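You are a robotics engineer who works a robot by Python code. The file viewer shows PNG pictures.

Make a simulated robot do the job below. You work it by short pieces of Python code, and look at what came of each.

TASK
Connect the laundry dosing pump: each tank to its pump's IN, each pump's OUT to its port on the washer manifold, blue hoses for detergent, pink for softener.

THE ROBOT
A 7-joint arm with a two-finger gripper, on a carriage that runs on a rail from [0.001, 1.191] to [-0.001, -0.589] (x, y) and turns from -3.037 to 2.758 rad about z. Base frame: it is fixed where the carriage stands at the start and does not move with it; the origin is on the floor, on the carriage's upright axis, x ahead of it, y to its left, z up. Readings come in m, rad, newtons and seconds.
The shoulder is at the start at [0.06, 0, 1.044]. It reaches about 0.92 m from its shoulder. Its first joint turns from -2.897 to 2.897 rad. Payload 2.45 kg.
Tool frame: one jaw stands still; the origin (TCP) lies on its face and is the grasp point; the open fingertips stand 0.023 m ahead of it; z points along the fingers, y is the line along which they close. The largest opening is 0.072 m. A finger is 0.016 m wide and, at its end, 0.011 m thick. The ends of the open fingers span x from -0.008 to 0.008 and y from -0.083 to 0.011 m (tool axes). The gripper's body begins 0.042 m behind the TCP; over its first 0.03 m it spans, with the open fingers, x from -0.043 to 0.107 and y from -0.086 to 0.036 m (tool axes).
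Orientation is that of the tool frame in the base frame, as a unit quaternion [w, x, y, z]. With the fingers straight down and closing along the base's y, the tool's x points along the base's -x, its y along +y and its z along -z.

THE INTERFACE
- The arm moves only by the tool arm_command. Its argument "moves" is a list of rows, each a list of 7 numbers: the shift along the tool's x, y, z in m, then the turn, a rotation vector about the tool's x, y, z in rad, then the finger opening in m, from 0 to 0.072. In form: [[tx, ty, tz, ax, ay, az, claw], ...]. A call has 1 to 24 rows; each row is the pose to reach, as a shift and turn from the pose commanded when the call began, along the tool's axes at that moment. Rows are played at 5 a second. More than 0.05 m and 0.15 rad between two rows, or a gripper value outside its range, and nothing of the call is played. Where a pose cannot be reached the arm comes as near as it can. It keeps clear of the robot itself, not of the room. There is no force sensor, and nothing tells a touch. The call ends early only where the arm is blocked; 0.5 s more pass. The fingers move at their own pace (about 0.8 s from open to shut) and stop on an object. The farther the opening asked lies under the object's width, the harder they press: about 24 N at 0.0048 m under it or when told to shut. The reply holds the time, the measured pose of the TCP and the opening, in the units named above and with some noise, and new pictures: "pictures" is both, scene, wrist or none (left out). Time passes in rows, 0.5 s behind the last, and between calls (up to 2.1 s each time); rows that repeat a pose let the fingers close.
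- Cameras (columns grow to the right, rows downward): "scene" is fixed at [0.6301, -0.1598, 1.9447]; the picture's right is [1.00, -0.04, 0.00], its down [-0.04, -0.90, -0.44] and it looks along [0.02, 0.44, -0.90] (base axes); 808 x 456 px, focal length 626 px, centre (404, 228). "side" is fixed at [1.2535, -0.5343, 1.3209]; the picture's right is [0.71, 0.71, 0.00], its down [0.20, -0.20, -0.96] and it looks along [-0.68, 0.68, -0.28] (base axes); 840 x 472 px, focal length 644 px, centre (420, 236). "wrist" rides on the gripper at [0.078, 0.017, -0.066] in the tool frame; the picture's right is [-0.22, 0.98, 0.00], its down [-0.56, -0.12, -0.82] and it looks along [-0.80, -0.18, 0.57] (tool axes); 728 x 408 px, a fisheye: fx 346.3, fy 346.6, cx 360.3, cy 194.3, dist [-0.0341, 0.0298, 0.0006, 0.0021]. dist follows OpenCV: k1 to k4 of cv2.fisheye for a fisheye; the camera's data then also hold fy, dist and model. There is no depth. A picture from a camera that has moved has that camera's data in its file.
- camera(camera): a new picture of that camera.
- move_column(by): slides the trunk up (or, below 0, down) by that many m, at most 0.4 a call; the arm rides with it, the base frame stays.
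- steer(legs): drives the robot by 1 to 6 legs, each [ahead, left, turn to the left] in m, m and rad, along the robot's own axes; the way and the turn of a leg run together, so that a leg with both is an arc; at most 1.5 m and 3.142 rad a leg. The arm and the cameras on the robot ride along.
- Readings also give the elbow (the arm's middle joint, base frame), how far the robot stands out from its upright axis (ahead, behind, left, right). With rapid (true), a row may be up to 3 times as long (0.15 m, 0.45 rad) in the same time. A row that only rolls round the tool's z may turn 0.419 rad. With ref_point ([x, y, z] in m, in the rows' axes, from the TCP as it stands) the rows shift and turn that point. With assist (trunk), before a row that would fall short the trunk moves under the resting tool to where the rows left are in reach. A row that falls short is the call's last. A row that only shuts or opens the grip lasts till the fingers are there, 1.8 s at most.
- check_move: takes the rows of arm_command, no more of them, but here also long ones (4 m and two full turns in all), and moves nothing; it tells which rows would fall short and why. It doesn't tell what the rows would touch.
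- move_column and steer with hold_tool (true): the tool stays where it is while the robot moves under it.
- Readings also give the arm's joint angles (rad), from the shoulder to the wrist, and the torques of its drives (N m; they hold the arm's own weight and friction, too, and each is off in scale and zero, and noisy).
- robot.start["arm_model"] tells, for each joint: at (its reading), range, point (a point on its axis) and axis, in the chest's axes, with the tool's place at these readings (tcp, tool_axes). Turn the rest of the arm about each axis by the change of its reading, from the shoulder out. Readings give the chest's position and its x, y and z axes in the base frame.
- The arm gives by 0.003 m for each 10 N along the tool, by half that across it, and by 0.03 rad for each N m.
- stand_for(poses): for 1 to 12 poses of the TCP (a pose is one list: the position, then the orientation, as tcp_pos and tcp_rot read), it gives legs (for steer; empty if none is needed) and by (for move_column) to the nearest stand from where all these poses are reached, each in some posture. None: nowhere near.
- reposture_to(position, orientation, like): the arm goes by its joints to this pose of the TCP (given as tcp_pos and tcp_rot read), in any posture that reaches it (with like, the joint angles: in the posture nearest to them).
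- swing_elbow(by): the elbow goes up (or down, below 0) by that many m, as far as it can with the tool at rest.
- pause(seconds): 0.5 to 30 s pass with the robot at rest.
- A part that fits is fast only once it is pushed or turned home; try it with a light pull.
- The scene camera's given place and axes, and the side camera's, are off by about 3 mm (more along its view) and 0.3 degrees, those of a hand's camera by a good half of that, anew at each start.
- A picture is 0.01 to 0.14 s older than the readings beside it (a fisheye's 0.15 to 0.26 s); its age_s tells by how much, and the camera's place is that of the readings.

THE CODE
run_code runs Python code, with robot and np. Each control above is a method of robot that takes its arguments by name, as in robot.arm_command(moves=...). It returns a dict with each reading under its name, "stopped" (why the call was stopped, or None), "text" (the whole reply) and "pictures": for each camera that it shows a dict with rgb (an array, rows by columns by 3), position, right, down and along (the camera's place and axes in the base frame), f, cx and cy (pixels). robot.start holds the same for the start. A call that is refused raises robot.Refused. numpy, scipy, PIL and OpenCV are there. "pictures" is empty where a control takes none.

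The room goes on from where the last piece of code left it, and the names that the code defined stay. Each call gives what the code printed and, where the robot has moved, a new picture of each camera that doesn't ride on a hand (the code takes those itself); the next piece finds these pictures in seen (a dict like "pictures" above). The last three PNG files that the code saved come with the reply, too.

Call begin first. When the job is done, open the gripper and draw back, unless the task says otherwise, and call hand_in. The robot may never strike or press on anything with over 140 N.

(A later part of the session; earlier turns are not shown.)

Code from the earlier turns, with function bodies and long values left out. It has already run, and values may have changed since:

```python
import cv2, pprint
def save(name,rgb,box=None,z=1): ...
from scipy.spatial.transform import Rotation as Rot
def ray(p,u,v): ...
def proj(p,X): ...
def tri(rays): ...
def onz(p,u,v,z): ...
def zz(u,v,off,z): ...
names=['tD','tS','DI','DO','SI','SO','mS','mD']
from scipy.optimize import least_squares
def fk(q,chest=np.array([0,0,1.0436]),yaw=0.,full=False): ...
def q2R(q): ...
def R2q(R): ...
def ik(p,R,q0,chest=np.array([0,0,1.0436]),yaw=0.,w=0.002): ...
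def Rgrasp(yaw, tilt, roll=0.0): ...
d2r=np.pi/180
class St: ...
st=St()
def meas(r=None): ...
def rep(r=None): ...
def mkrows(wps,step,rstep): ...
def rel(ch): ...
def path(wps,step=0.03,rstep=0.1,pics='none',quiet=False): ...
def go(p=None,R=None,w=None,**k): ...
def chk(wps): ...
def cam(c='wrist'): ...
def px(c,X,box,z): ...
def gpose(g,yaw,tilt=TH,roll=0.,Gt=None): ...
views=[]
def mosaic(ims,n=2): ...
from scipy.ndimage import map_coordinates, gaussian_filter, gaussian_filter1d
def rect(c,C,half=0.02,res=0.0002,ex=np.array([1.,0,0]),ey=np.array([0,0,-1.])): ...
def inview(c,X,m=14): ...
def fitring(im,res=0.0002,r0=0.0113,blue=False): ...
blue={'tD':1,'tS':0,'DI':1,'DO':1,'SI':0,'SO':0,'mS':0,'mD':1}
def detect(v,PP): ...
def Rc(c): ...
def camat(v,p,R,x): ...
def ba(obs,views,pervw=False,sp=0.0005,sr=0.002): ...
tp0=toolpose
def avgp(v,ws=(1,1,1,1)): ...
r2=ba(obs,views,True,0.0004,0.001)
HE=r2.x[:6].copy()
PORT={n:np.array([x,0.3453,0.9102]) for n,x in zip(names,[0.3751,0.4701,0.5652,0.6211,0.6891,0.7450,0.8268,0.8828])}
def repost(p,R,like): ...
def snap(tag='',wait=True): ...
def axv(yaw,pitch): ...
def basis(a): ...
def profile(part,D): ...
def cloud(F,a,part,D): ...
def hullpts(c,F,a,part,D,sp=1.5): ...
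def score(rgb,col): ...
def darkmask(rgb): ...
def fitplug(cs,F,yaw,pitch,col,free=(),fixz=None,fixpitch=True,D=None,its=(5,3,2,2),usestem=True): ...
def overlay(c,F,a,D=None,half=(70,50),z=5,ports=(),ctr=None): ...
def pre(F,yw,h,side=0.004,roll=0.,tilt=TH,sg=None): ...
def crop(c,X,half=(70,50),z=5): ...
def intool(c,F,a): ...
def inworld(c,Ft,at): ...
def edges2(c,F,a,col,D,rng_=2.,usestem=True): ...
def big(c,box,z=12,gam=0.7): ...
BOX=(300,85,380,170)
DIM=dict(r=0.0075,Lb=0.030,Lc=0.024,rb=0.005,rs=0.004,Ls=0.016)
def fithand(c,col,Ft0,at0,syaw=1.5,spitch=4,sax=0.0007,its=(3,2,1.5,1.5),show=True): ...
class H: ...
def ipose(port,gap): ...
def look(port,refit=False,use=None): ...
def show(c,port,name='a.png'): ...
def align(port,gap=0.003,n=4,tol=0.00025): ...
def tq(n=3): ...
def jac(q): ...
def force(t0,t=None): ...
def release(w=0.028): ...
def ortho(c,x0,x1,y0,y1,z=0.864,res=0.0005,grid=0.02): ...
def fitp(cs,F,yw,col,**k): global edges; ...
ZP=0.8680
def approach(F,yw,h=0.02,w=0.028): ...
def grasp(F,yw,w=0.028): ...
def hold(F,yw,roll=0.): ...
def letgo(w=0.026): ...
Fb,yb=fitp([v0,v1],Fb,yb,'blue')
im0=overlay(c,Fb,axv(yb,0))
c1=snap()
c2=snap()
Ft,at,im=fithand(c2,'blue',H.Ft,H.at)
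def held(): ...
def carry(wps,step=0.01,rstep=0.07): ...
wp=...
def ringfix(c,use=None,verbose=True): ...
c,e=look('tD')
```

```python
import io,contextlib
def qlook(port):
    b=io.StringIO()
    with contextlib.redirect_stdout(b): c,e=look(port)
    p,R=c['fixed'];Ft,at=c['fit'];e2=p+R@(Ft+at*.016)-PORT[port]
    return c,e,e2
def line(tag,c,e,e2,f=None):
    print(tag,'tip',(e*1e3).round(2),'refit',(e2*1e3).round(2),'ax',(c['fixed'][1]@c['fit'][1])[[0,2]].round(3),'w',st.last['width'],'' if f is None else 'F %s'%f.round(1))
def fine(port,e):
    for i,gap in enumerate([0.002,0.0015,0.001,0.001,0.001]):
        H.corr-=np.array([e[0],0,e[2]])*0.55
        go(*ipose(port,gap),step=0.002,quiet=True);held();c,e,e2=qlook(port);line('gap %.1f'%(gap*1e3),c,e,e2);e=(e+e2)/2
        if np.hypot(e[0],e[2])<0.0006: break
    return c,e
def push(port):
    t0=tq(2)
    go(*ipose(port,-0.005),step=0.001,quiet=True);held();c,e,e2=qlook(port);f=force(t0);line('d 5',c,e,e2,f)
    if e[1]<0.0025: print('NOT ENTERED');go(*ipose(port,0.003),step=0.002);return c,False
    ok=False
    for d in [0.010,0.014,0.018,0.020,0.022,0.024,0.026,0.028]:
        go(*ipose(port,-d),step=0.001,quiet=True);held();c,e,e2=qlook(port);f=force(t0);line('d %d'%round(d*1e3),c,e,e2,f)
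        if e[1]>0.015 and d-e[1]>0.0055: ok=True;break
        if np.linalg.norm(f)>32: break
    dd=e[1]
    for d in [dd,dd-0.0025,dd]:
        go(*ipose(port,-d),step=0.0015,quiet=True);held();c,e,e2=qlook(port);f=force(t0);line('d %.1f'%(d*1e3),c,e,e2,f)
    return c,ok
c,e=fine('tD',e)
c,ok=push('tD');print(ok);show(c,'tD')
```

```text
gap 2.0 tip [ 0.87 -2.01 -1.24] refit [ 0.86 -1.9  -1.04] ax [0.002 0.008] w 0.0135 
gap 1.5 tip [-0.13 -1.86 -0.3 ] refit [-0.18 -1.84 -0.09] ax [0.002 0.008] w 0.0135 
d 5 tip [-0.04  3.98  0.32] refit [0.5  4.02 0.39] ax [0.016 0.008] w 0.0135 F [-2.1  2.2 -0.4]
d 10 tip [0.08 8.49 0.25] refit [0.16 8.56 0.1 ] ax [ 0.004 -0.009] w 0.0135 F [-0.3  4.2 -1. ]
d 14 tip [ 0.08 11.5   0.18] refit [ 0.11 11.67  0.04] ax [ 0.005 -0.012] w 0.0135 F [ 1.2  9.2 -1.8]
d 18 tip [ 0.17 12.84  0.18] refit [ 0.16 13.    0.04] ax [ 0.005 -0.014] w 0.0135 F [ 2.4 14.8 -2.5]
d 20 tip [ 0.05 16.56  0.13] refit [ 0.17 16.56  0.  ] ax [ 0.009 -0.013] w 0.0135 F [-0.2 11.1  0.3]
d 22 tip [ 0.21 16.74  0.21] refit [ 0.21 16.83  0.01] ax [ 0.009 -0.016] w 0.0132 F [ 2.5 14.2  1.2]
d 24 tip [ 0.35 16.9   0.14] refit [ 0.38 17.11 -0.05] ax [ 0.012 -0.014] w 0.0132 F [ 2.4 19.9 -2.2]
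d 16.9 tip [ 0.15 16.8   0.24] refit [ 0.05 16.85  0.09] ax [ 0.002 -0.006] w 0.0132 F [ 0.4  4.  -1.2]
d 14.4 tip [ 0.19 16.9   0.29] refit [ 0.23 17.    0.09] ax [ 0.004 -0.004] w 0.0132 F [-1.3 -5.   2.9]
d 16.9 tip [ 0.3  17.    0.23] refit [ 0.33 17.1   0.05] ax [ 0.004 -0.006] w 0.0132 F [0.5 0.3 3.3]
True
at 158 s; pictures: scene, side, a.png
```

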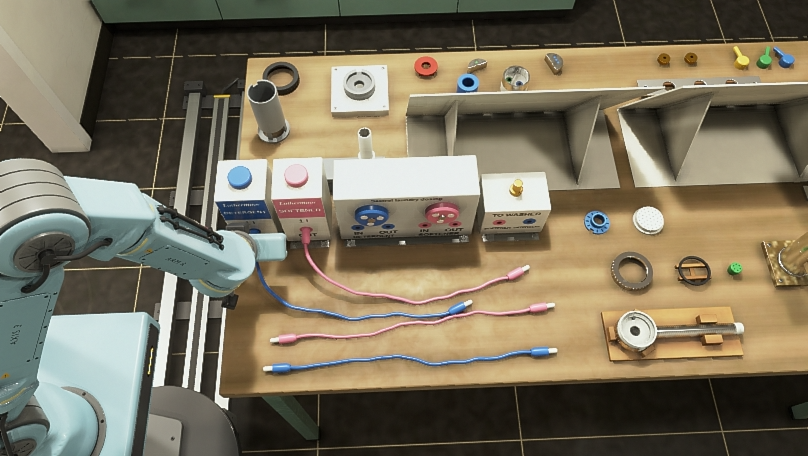

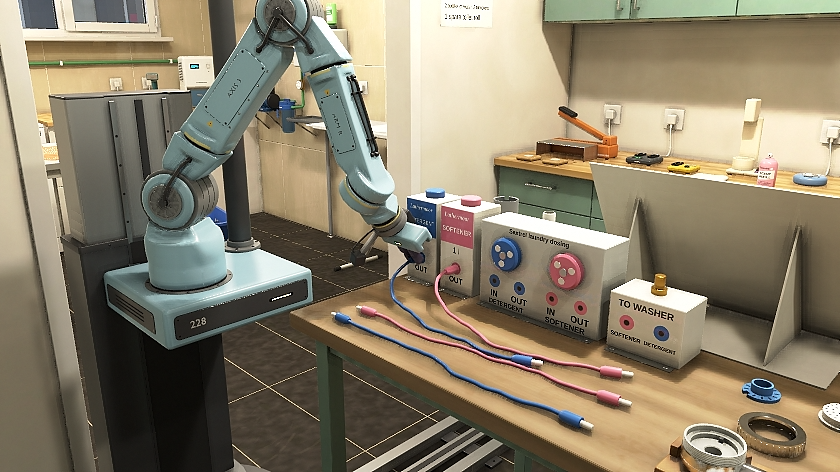

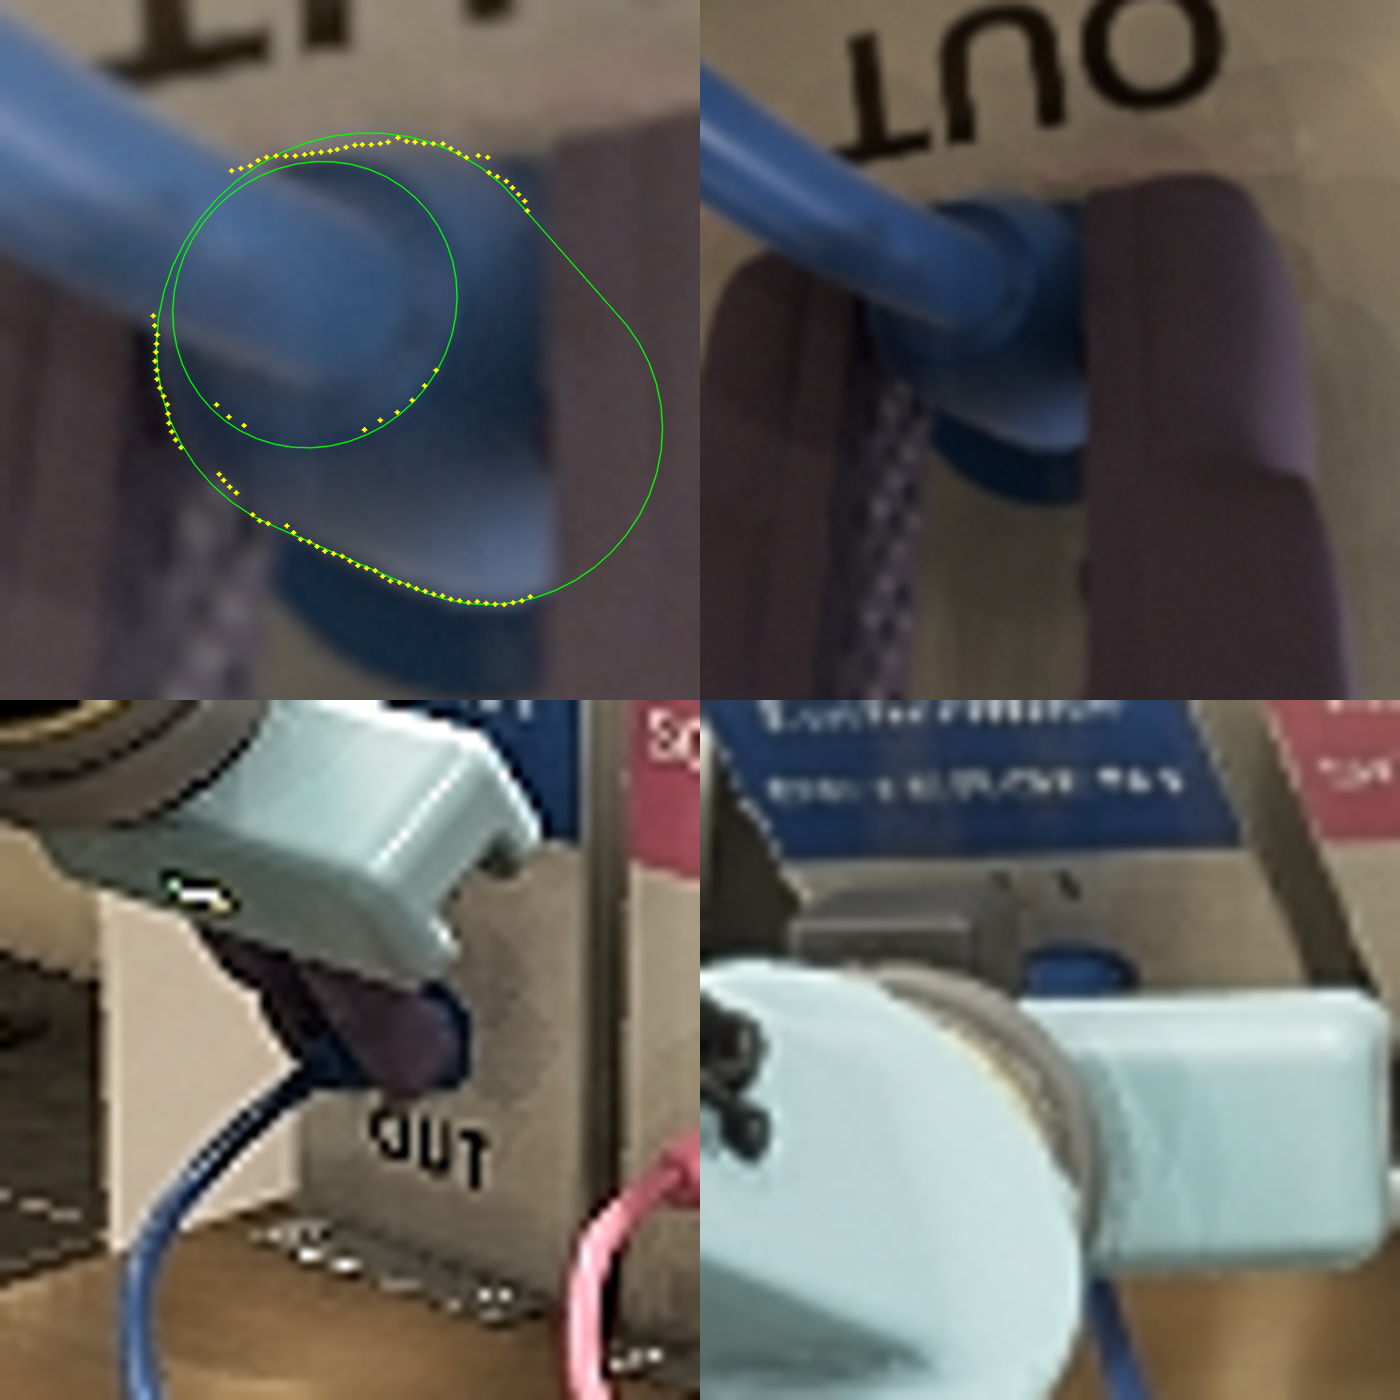

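```python
release()
go(*gpose([0.45,0.12,1.08],95*d2r,25*d2r))
go(*gpose([0.50,0.0,1.16],95*d2r,15*d2r))
p,R=gpose([0.52,-0.03,1.16],60*d2r,15*d2r)
q,e1,e2=ik(p,R,np.array([0,0.3,0,1.6,0,1.4,-1.5]));print(q,e1,e2)
repost(p,R,q)
def resync():
    P=[];Q=[]
    r=st.last=robot.pause(seconds=0.5);c=cam()
    ax=np.array(r['chest axes']);pf,Rf=fk(np.array(r['joint angles']),np.zeros(3));pf=ax.T@pf+np.array(r['chest position'])-[0.0005,0,0];Rf=ax.T@Rf
    ps=[meas(r),tp0(c),(pf,Rf)]
    st.p=np.mean([x[0] for x in ps],0);st.R=Rot.from_matrix([x[1] for x in ps]).mean().as_matrix();print([x[0] for x in ps])
pb,Rb=st.p.copy(),st.R.copy();ch0=np.array(st.last['chest position'])
r=robot.steer(legs=[[0,0.24,0]]);st.last=r;print(r['text'])
resync();print(st.p-pb,np.array(r['chest position'])-ch0)
```

```text
t 161.6 tcp [0.3635 0.2599 0.9827] err mm [-0.6 -1.1 -1.5] rot err [0.001 0.003 0.   ] w 0.0286 q [-0.564, 0.349, -0.106, 2.377, -1.548, -0.677, 0.93] stopped None
t 163.5 tcp [0.4454 0.112  1.0984] err mm [2.1 0.9 0.5] rot err [-0.003  0.004 -0.001] w 0.0286 q [-0.403, 0.206, -0.358, 2.049, -2.206, -1.189, 1.504] stopped None
t 165.2 tcp [ 0.4909 -0.0044  1.1802] err mm [-2.1  1.3  1.2] rot err [-0.    -0.003 -0.001] w 0.0286 q [-0.267, 0.229, -0.469, 1.723, -2.316, -1.557, 1.632] stopped None
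[ 0.1099  0.197  -0.0659  1.7386 -0.089   1.3344 -1.7094] 4.183374321741969e-06 2.6819810656906303e-05
t 171.9 tcp [ 0.5108 -0.0302  1.1815] err mm [-0.2  0.5  2.5] rot err [-0.002  0.001  0.003] w 0.0286 q [0.108, 0.197, -0.068, 1.737, -0.089, 1.337, -1.712] stopped None
clock: 173.9
tcp_pos: [0.5113, 0.2044, 1.1801]
tcp_rot: [0.113, -0.498, 0.857, 0.065]
width: 0.0286
joint angles: [0.106, 0.197, -0.068, 1.737, -0.089, 1.337, -1.712]
joint torques: [0.59, -16.13, 0.5, -7.62, 0.12, -0.15, 0.06]
elbow: [0.177, 0.2158, 1.4345]
trunk travel left (down, up): [-0.527, 0.063]
robot x, y, heading: [0.0017, 0.233, 0.002]
stands out: [0.584, 0.228, 1.169, 1.032]
chest position: [-0.0002, 0.2323, 1.0433]
chest axes: [[1.0, 0.0037, 0.0], [-0.0037, 1.0, -0.0001], [0.0, 0.0001, 1.0]]
[array([0.5114, 0.2049, 1.18  ]), array([0.5104, 0.2042, 1.1786]), array([0.5106, 0.2051, 1.1793])]
[-0.0001  0.2354  0.0003] [0.0003 0.2322 0.0001]
at 174 s; pictures: scene, side
```

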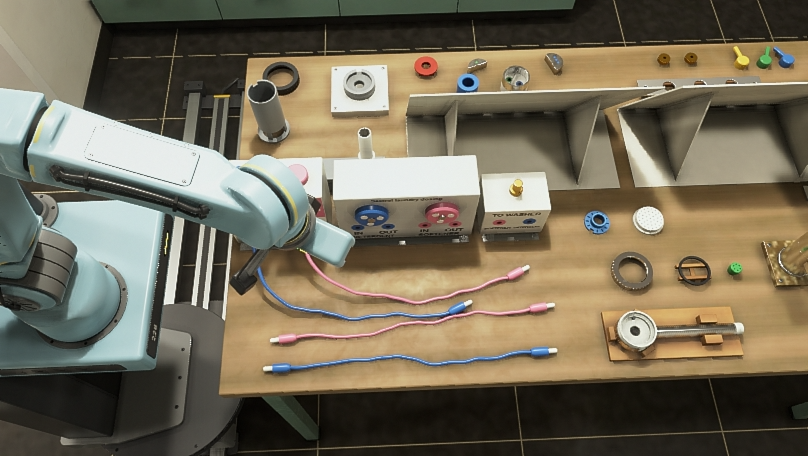

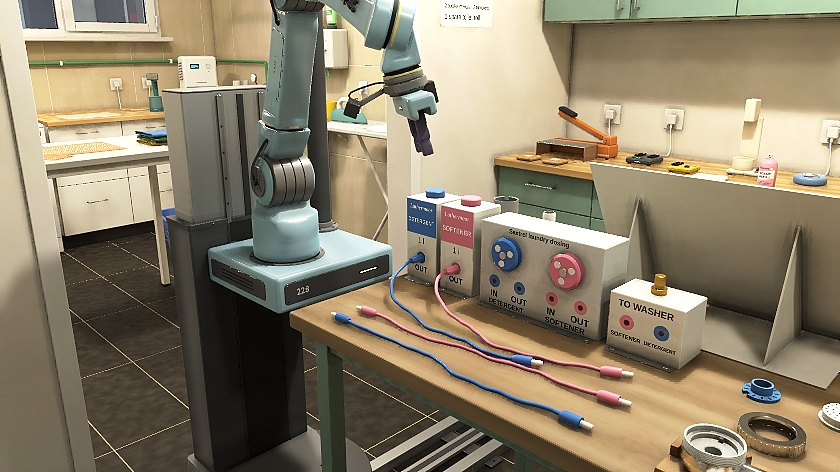

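```python
Rz=Rot.from_euler('z',0.0037).as_matrix();st.p=Rz@(pb-ch0)+np.array(r['chest position']);st.R=Rz@Rb
Sc=cam('scene');save('a.png',ortho(Sc,0.32,1.04,0.04,0.36,0.864,0.0005))
# pump head: triangulate hub and roller centres from the calibrated survey views
def calv(i):
    v=views[i];p,R=avgp(v);e=r2.x[30+6*i:36+6*i];return camat(v,p+e[:3],Rot.from_rotvec(e[3:]).as_matrix()@R,HE)
cv_={i:calv(i) for i in range(len(views))}
print('blue hub',tri([ray(cv_[1],1024-728,191),ray(cv_[10],505,204),ray(cv_[11],1220-728,172),ray(cv_[12],621,645-408),ray(cv_[7],1012-728,667-408)]))
print('blue roller',tri([ray(cv_[1],1026-728,165),ray(cv_[10],507,173),ray(cv_[11],1219-728,149),ray(cv_[12],627,618-408),ray(cv_[7],1010-728,639-408)]))
print('pink hub',tri([ray(cv_[0],225,189),ray(cv_[10],273,230),ray(cv_[11],1024-728,195),ray(cv_[13],1238-728,603-408)]))
```

```text
blue hub (array([0.5931, 0.3296, 0.9682]), [np.float64(0.00017759207541679267), np.float64(0.00033116232145780387), np.float64(3.8665596268778306e-05), np.float64(0.0002858093842937887), np.float64(8.22081155508711e-05)])
blue roller (array([0.5899, 0.3315, 0.9531]), [np.float64(0.0010775077352554716), np.float64(0.0003003779295773185), np.float64(0.00023229137122158158), np.float64(0.0003481688270384552), np.float64(0.0010863671955422993)])
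pink hub (array([0.7174, 0.3307, 0.9684]), [np.float64(0.0008995988616109311), np.float64(0.0006789357985018293), np.float64(0.0002458368865689176), np.float64(0.0004988674936420999)])
at 174 s; pictures: a.png
```

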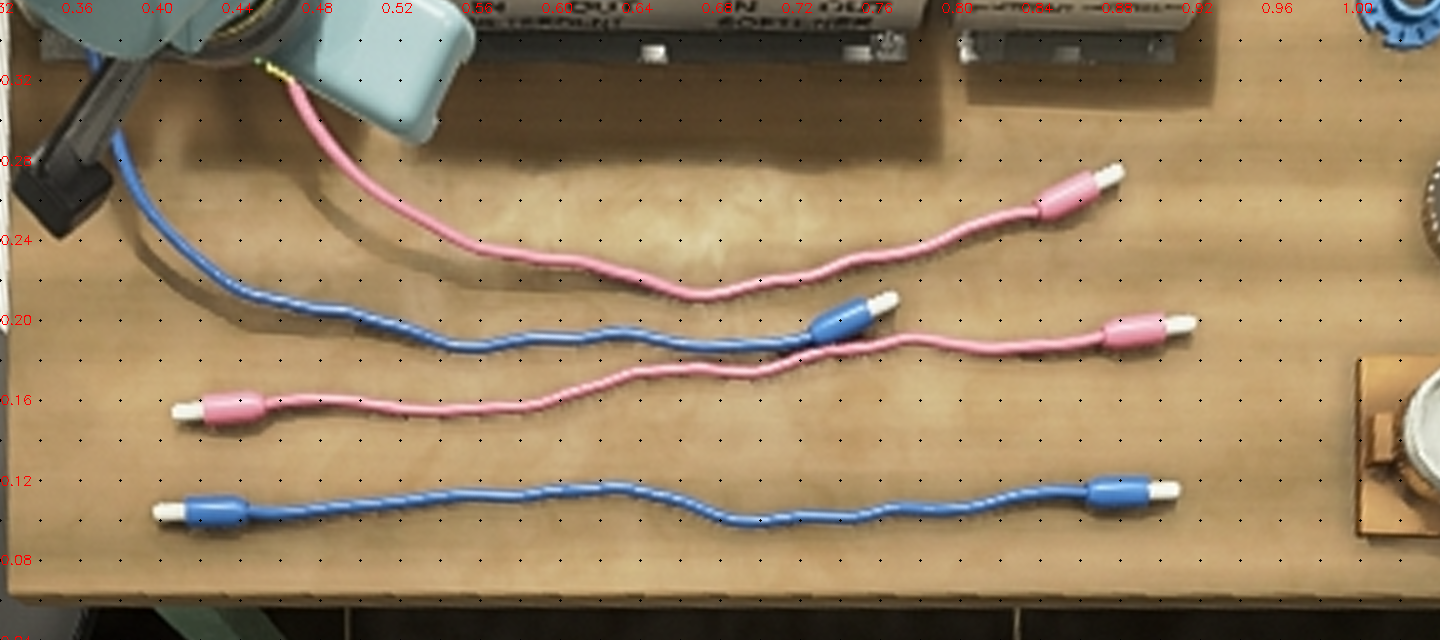

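```python
Rs=Rgrasp(0,25*d2r)
wp=[([0.66,0.19,1.05],Rgrasp(25*d2r,20*d2r),0.022),([0.798,0.196,0.93],Rs,0.022)]
chk(wp+[([0.798,0.196,0.8862],Rs,None),([0.798,0.145,0.8862],Rs,None)]);path(wp)
go([0.798,0.196,0.91],step=0.01)
v=snap();save('a.png',v['rgb'],None,2);save('b.png',ortho(v,0.70,0.95,0.08,0.30,0.8635,0.0003))
```

```text
every row is in reach
t 178.4 tcp [0.7979 0.1969 0.9327] err mm [-0.1  0.9  2.7] rot err [-0.     0.003  0.002] w 0.0225 q [-0.099, 1.028, -0.344, 1.101, 0.311, 0.756, -0.559] stopped None
t 179.2 tcp [0.7962 0.1966 0.9118] err mm [-1.8  0.6  1.8] rot err [-0.     0.003  0.002] w 0.0225 q [-0.093, 1.049, -0.326, 1.119, 0.33, 0.709, -0.559] stopped None
at 180 s; pictures: scene, side, a.png, b.png
```

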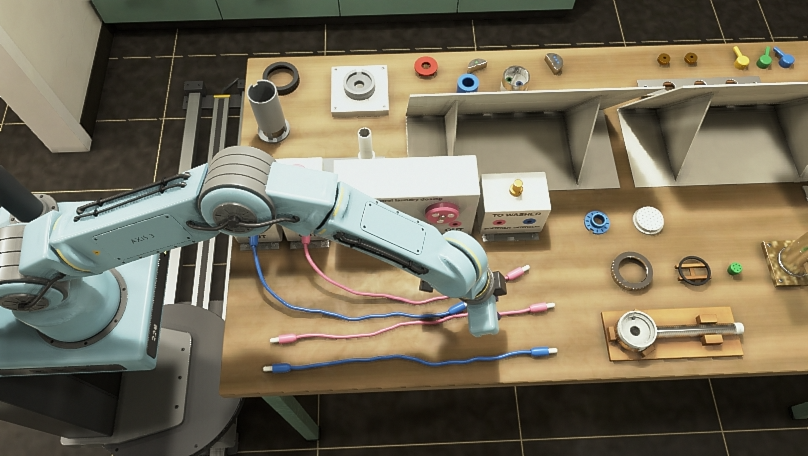

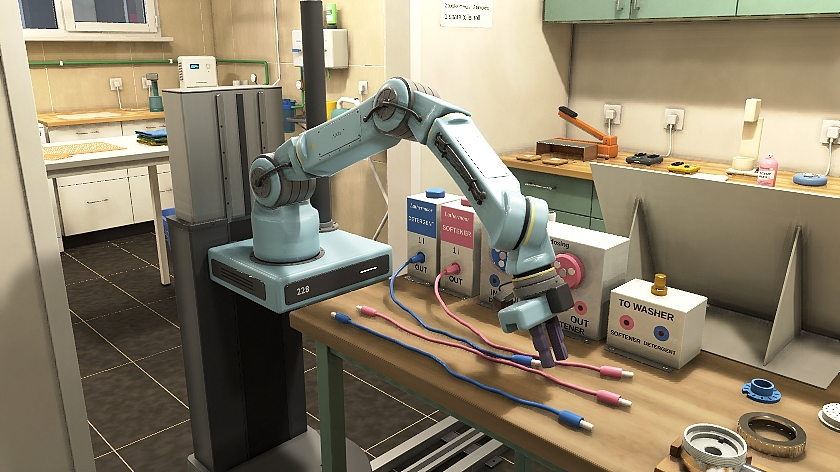

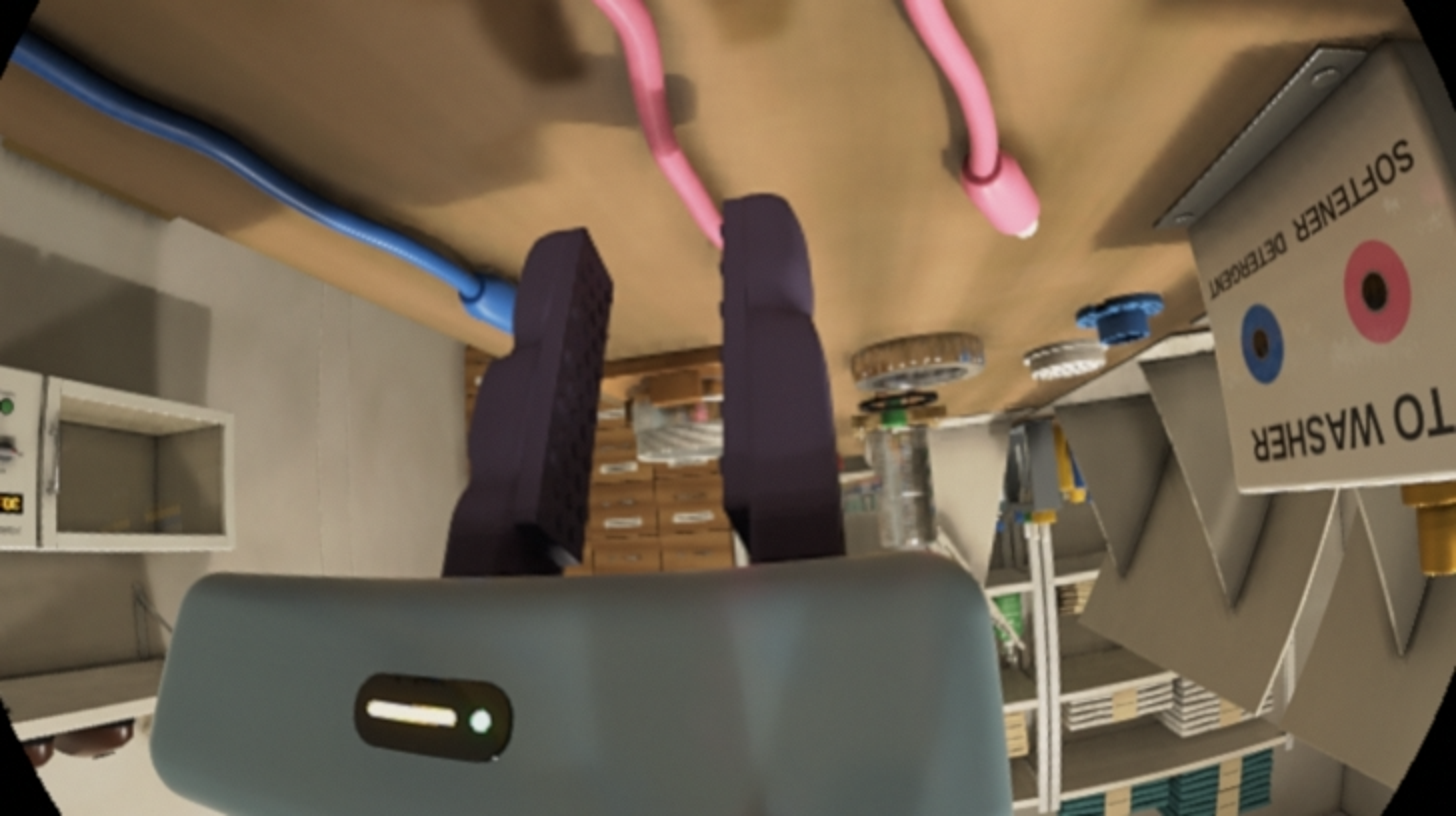

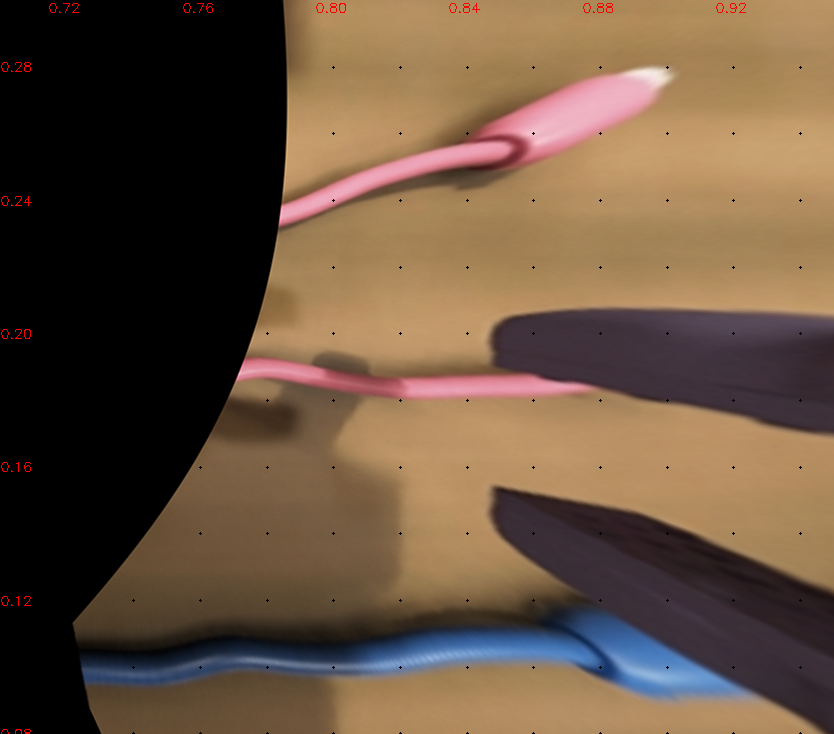

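```python
go([0.798,0.196,0.8885],step=0.006)
v=snap();print(v['pose'][0])
dz=0.8858-v['pose'][0][2]
go(st.p+[0,0,dz*0.8],step=0.003)
go(st.p+[0,-0.048,0],step=0.006)
go(st.p+[0,0.005,0],quiet=True);go(st.p+[0,0,0.06],step=0.015)
go(*gpose([0.735,0.17,0.925],75*d2r,5*d2r),0.06)
v0=snap()
go(*gpose([0.725,0.205,0.92],22*d2r,12*d2r))
v1=snap()
save('a.png',mosaic([v0['rgb'],v1['rgb']]))
save('b.png',np.hstack([ortho(v0,0.64,0.86,0.08,0.30,0.864,0.0003),ortho(v1,0.64,0.86,0.08,0.30,0.864,0.0003)]))
```

```text
t 181.0 tcp [0.7973 0.1951 0.8891] err mm [-0.7 -0.9  0.6] rot err [-0.     0.003  0.002] w 0.0225 q [-0.098, 1.093, -0.339, 1.108, 0.386, 0.679, -0.583] stopped None
[0.7973 0.1952 0.8888]
t 181.9 tcp [0.7982 0.1965 0.8881] err mm [0.2 0.5 2. ] rot err [-0.     0.003  0.002] w 0.0225 q [-0.098, 1.094, -0.339, 1.11, 0.386, 0.675, -0.581] stopped None
t 183.8 tcp [0.7992 0.1486 0.8869] err mm [1.2 0.6 0.8] rot err [-0.     0.003  0.002] w 0.0225 q [-0.009, 1.107, -0.307, 1.072, 0.372, 0.702, -0.651] stopped None
t 185.5 tcp [0.798  0.1512 0.9471] err mm [ 0.  -1.8  1. ] rot err [-0.     0.003  0.002] w 0.0225 q [-0.028, 1.025, -0.34, 1.061, 0.309, 0.812, -0.639] stopped None
t 188.7 tcp [0.7267 0.1689 0.9455] err mm [-0.6 -1.4  0.9] rot err [0.004 0.002 0.002] w 0.0602 q [0.093, 0.99, -0.063, 1.042, -0.204, 1.304, -1.873] stopped None
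t 191.6 tcp [0.7185 0.2093 0.9404] err mm [ 0.1 -1.1  1.1] rot err [0.002 0.002 0.001] w 0.0602 q [-0.073, 0.894, -0.251, 1.302, 0.152, 0.944, -0.956] stopped None
at 192 s; pictures: scene, side, a.png, b.png
```

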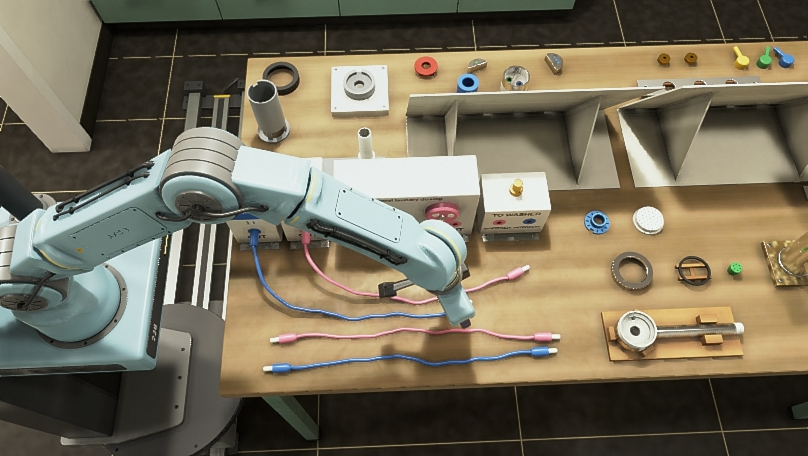

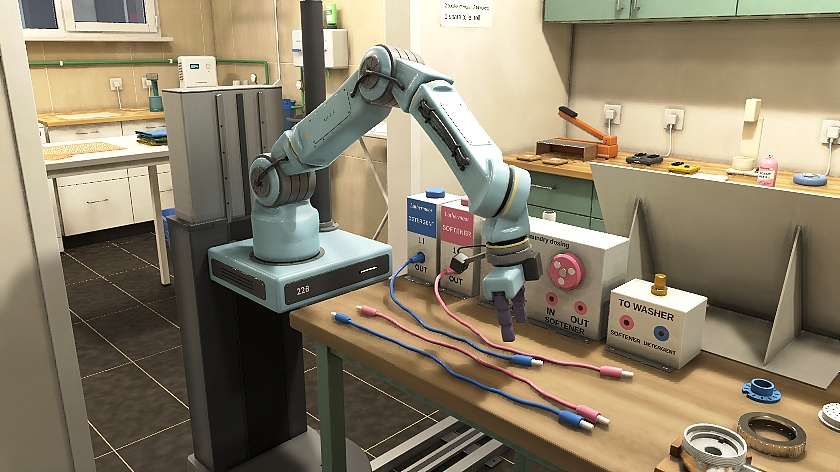

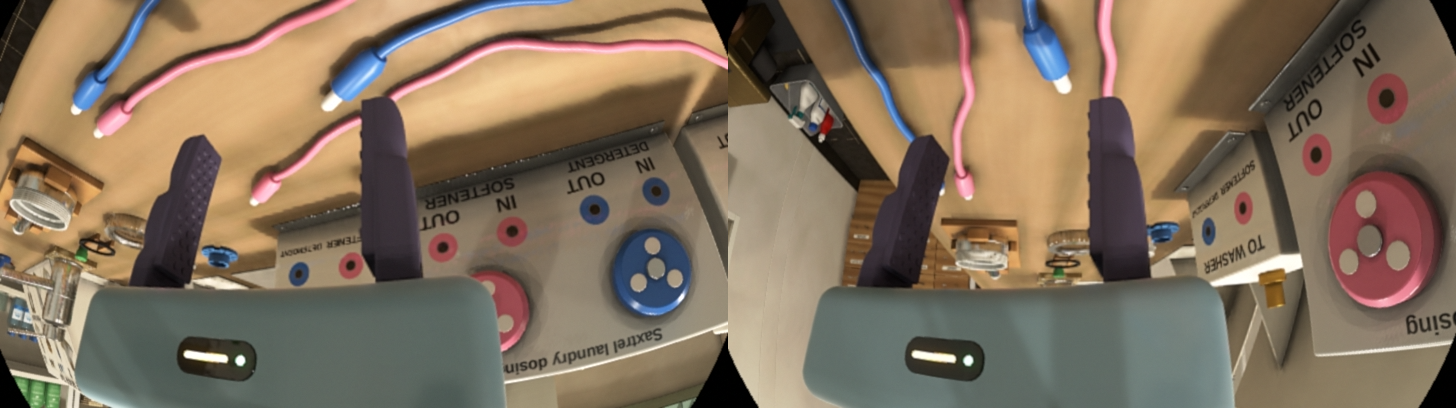

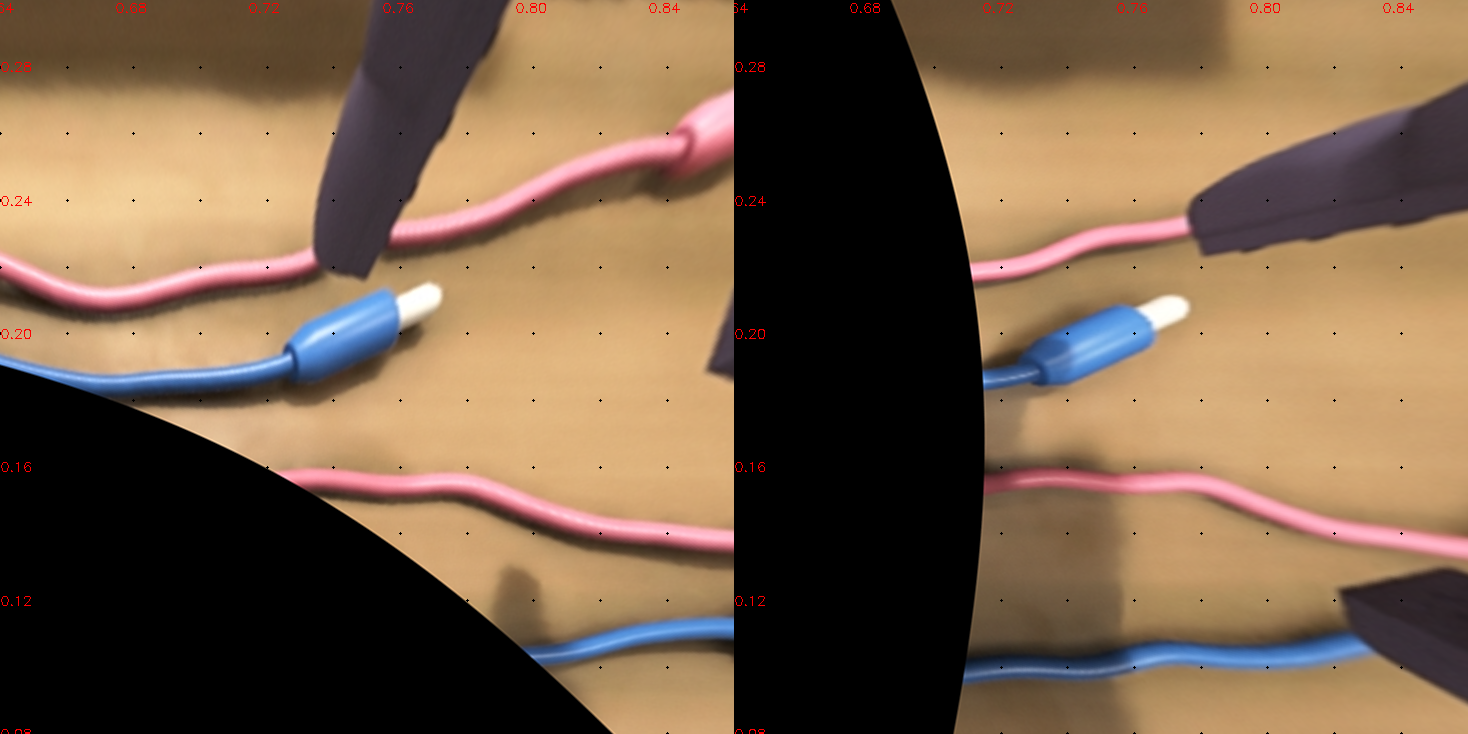

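```python
def fixv(c):
    p,R=ringfix(c);c['fixed']=(p,R);c.update({k:v for k,v in camat(c,p,R,HE).items() if k in c['raw']});return c
fixv(v0);fixv(v1)
Fb,yb=fitp([v0,v1],np.array([0.754,0.202,ZP]),22*d2r,'blue')
save('a.png',mosaic([overlay(v0,Fb,axv(yb,0)),overlay(v1,Fb,axv(yb,0))]))
def iks(wps):
    q=np.array(st.last['joint angles']);ch=np.array(st.last['chest position'])
    for p,R,_ in wps:
        q,e1,e2=ik(p,R,q,ch);print(q.round(2),round(e1,4),round(e2,3))
wp=[(*pre(Fb,yb,0.05),None),(*pre(Fb,yb,0),None),hold(Fb+[0,0,0.05],yb),hold([0.68,0.25,0.925],55*d2r),hold([0.60,0.28,0.92],80*d2r),hold([0.565,0.29,0.912],90*d2r),hold([0.565,0.345,0.91],90*d2r)]
chk(wp);iks(wp)
```

```text
rings {'DO': 72, 'SI': 72, 'SO': 72} fix [-0.23  0.88  0.58  0.39 -0.87  0.32] mad 0.12
rings {'SI': 72, 'SO': 72, 'mS': 72} fix [-0.22  0.81  0.02  0.16 -2.09  2.1 ] mad 0.1
F [0.7531 0.2022 0.868 ] yaw 24.5 pitch 0.0 {} n [73, 65] mad 0.24
F [0.7531 0.2022 0.868 ] yaw 24.6 pitch 0.0 {} n [73, 65] mad 0.13
every row is in reach
[ 0.31  0.83  0.28  1.58  0.42  0.3  -1.12] 0.0 0.0
[ 0.34  0.93  0.34  1.58  0.44  0.2  -1.14] 0.0 0.0
[ 0.32  0.84  0.28  1.57  0.4   0.31 -1.12] 0.0 0.0
[ 0.52  0.83  0.55  1.69  0.21  0.53 -1.57] 0.0 0.0
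[ 0.62  0.83  0.68  1.8   0.04  0.71 -1.89] 0.0 0.0
[ 0.64  0.84  0.71  1.86 -0.04  0.77 -2.  ] 0.0 0.0
[ 0.53  0.84  0.72  1.88  0.01  0.68 -1.91] 0.0 0.0
at 192 s; pictures: scene, side, a.png
```

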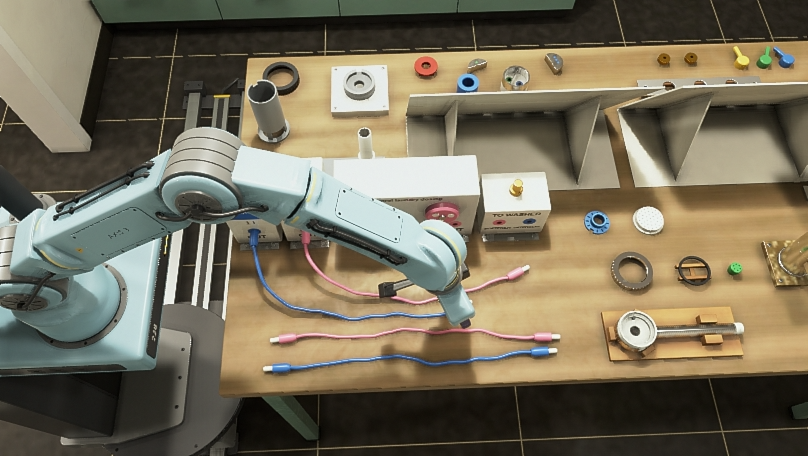

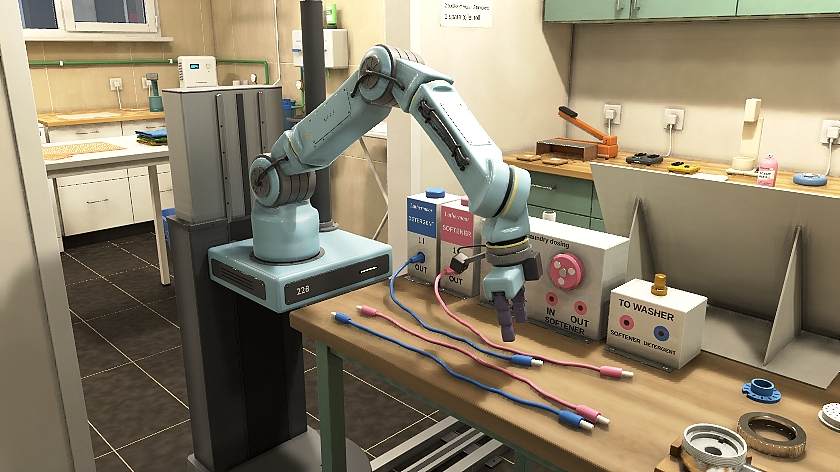

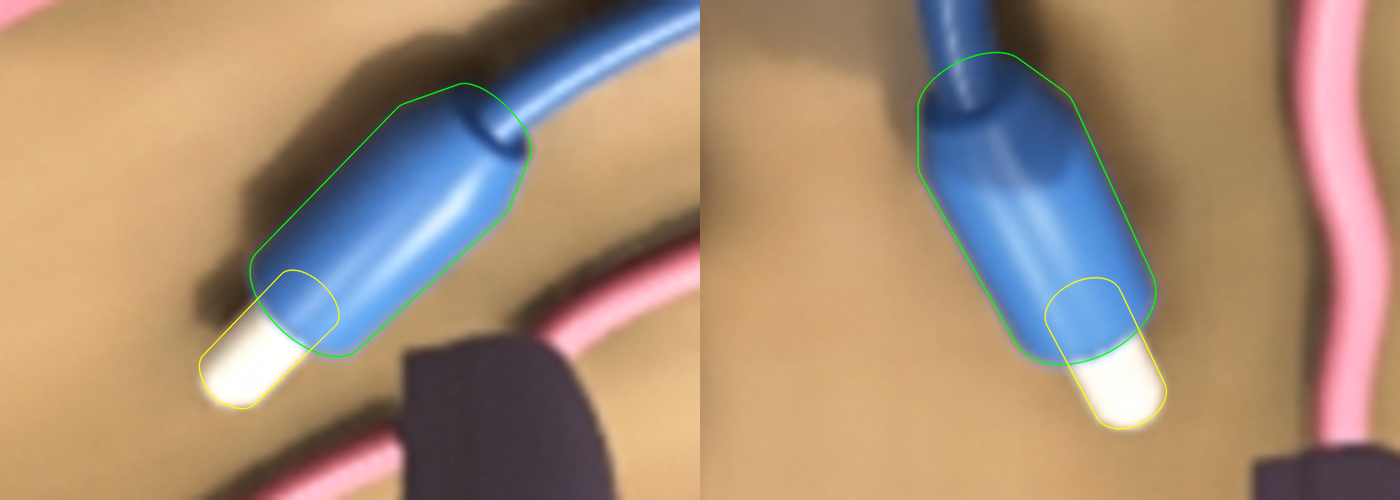

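```python
approach(Fb,yb,w=0.027)
c=fixv(snap());F1,y1=fitp([c],Fb,yb,'blue');im0=overlay(c,Fb,axv(yb,0));print(st.last['joint angles'],st.last['elbow'])
H.col='blue'
grasp(Fb,yb);held()
c1=snap();print(st.last['width'])
go(st.p+[0,0,0.03],step=0.008);held()
c2=snap();print(st.last['width'])
Ft,at,im=fithand(c2,'blue',H.Ft,H.at)
save('a.png',np.hstack([big(c1,BOX,9),im]));save('b.png',im0)
```

```text
rings {'SI': 72, 'SO': 72, 'mS': 72} fix [ 0.06  0.9   0.28  0.19 -2.07  0.84] mad 0.1
F [0.7526 0.2021 0.868 ] yaw 23.8 pitch -0.0 {} n [44] mad 0.0
F [0.7527 0.2021 0.868 ] yaw 24.1 pitch -0.0 {} n [45] mad 0.01
[0.293, 0.885, 0.253, 1.571, 0.578, 0.269, -1.272] [0.3865, 0.1466, 1.2714]
pose err [ 1.2 -0.9  0.7]
in tool F [-12.93  -6.72  29.62] axis [-0.8185 -0.001   0.5745] tilt 35.1 G [ 0.   -6.7  20.54]
t 198.8 tcp [0.7249 0.1964 0.885 ] err mm [ 0.9 -1.3  0.9] rot err [ 0.    -0.002 -0.   ] w 0.0132 q [0.319, 0.929, 0.284, 1.562, 0.579, 0.232, -1.288] stopped None
0.0132
t 200.5 tcp [0.7256 0.1963 0.9148] err mm [ 1.6 -1.4  0.7] rot err [ 0.    -0.002 -0.   ] w 0.0132 q [0.276, 0.864, 0.213, 1.562, 0.611, 0.314, -1.311] stopped None
0.0132
hand: G [ 0.   -6.48 21.22] F [-10.95  -6.54  28.94] tip(canon) [  6.62  41.57 -17.48] dyaw -0.3 pitch -0.2 n 123 mad 0.14
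at 201 s; pictures: scene, side, a.png, b.png
```

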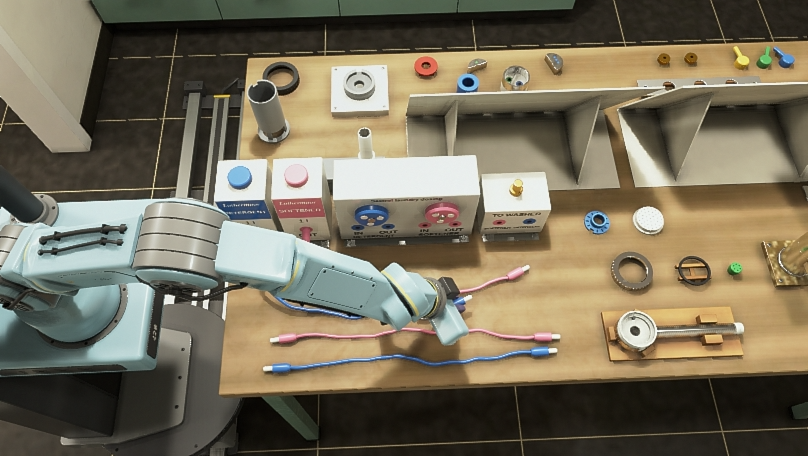

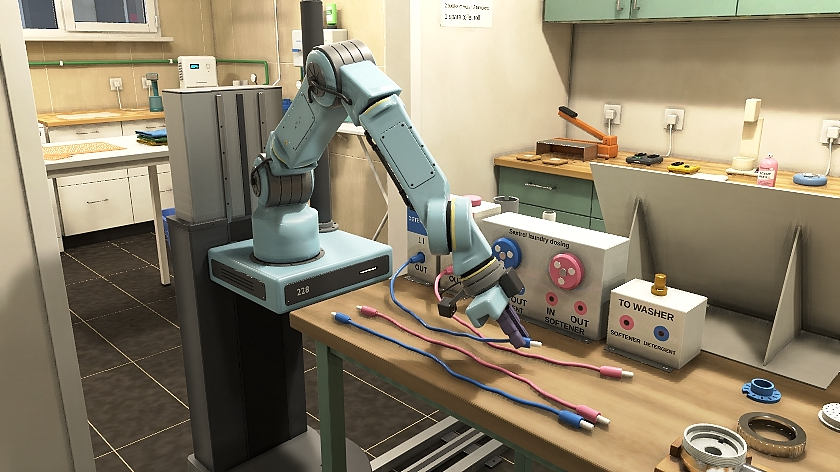

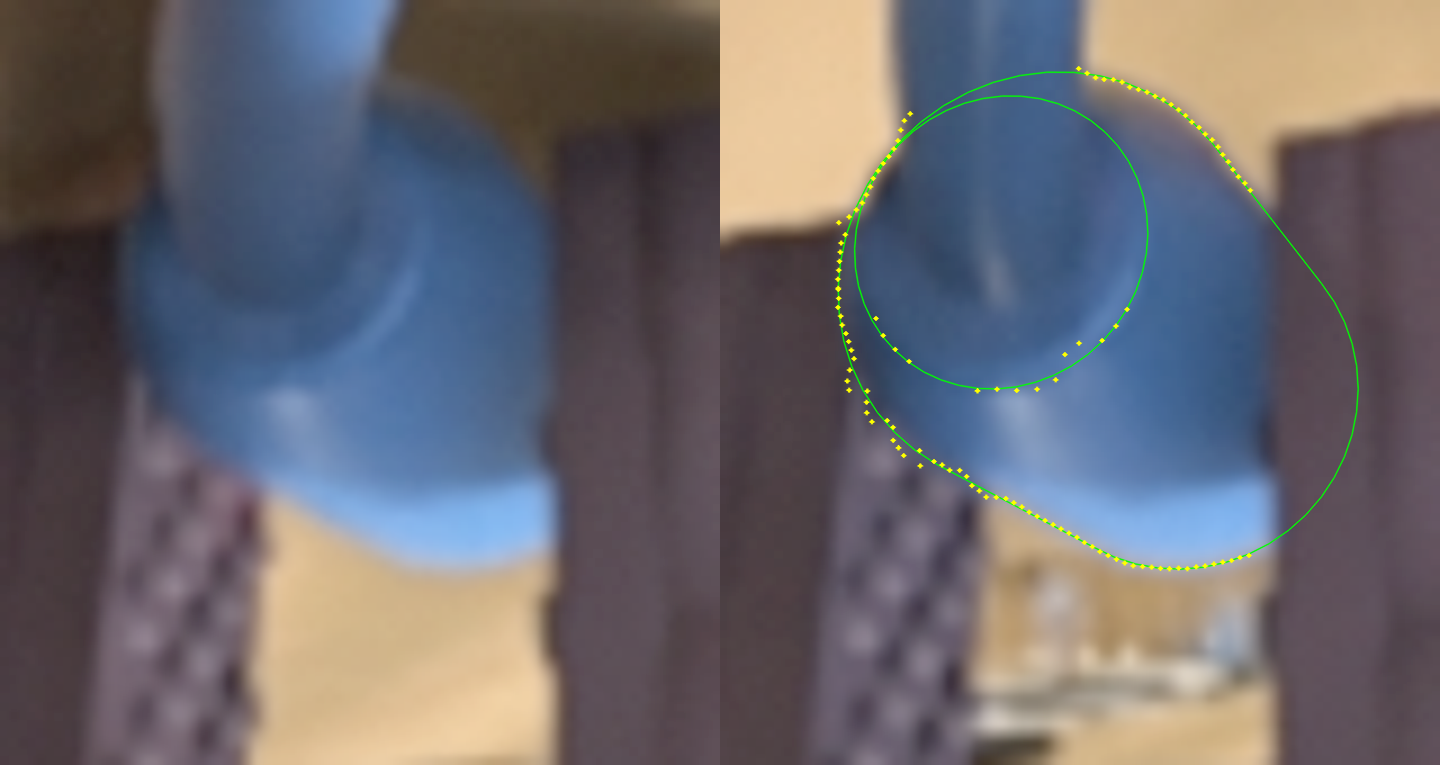

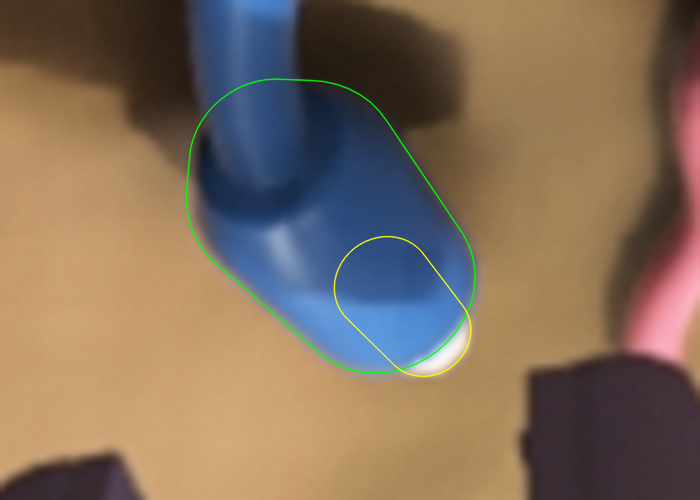

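```python
held()
go(st.p-[0,0,0.03],step=0.006);held()
go(w=0.024,quiet=True)
def settle(F,yw,side=0.001,n=4,sg=None):
    # bring the open fingers to the wanted pose about the plug, by averaged readings
    pt,Rt=pre(F,yw,0.0,side,sg=sg);off=np.zeros(3)
    for i in range(n):
        c=snap();p,R=ringfix(c,verbose=False);e=p-pt;a=axv(yw,0)
        print('  err ax,lat,z',np.round([e@a*1e3,e@Rt[:,1]*1e3,e[2]*1e3],2),'tq',st.last['joint torques'][:4])
        if abs(e[2])<0.0004 and abs(e@a)<0.001 and abs(e@Rt[:,1])<0.001: break
        if i<n-1: go(st.p-e*0.7,Rt,step=0.002,quiet=True)
    c['pose']=(p,R);return c
c0=settle(Fb,yb,sg=0.018)
Fn,an=intool(c0,Fb,axv(yb,0))
_,_,im=fithand(c0,'blue',Fn,an);save('a.png',im)
```

```text
t 202.2 tcp [0.7238 0.1974 0.8846] err mm [-0.2 -0.3  0.5] rot err [ 0.001 -0.003  0.   ] w 0.0132 q [0.311, 0.922, 0.269, 1.567, 0.628, 0.237, -1.332] stopped None
  err ax,lat,z [ 1.14 -0.35  0.02] tq [0.76, -29.48, 3.77, -5.88]
  err ax,lat,z [ 1.03 -0.42  0.1 ] tq [1.11, -29.91, 4.1, -5.76]
  err ax,lat,z [ 0.26 -0.03  1.2 ] tq [0.64, -29.07, 4.09, -5.8]
  err ax,lat,z [-0.6   0.44  0.1 ] tq [0.58, -28.93, 4.38, -5.86]
in tool F [-15.08  -8.93  30.5 ] axis [-0.8177 -0.0008  0.5757] tilt 35.1 G [ 0.   -8.91 19.89]
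hand: G [ 0.   -8.55 20.61] F [-13.76  -8.62  30.2 ] tip(canon) [  8.68  44.59 -16.81] dyaw -0.2 pitch 0.1 n 131 mad 0.13
at 206 s; pictures: scene, side, a.png
```

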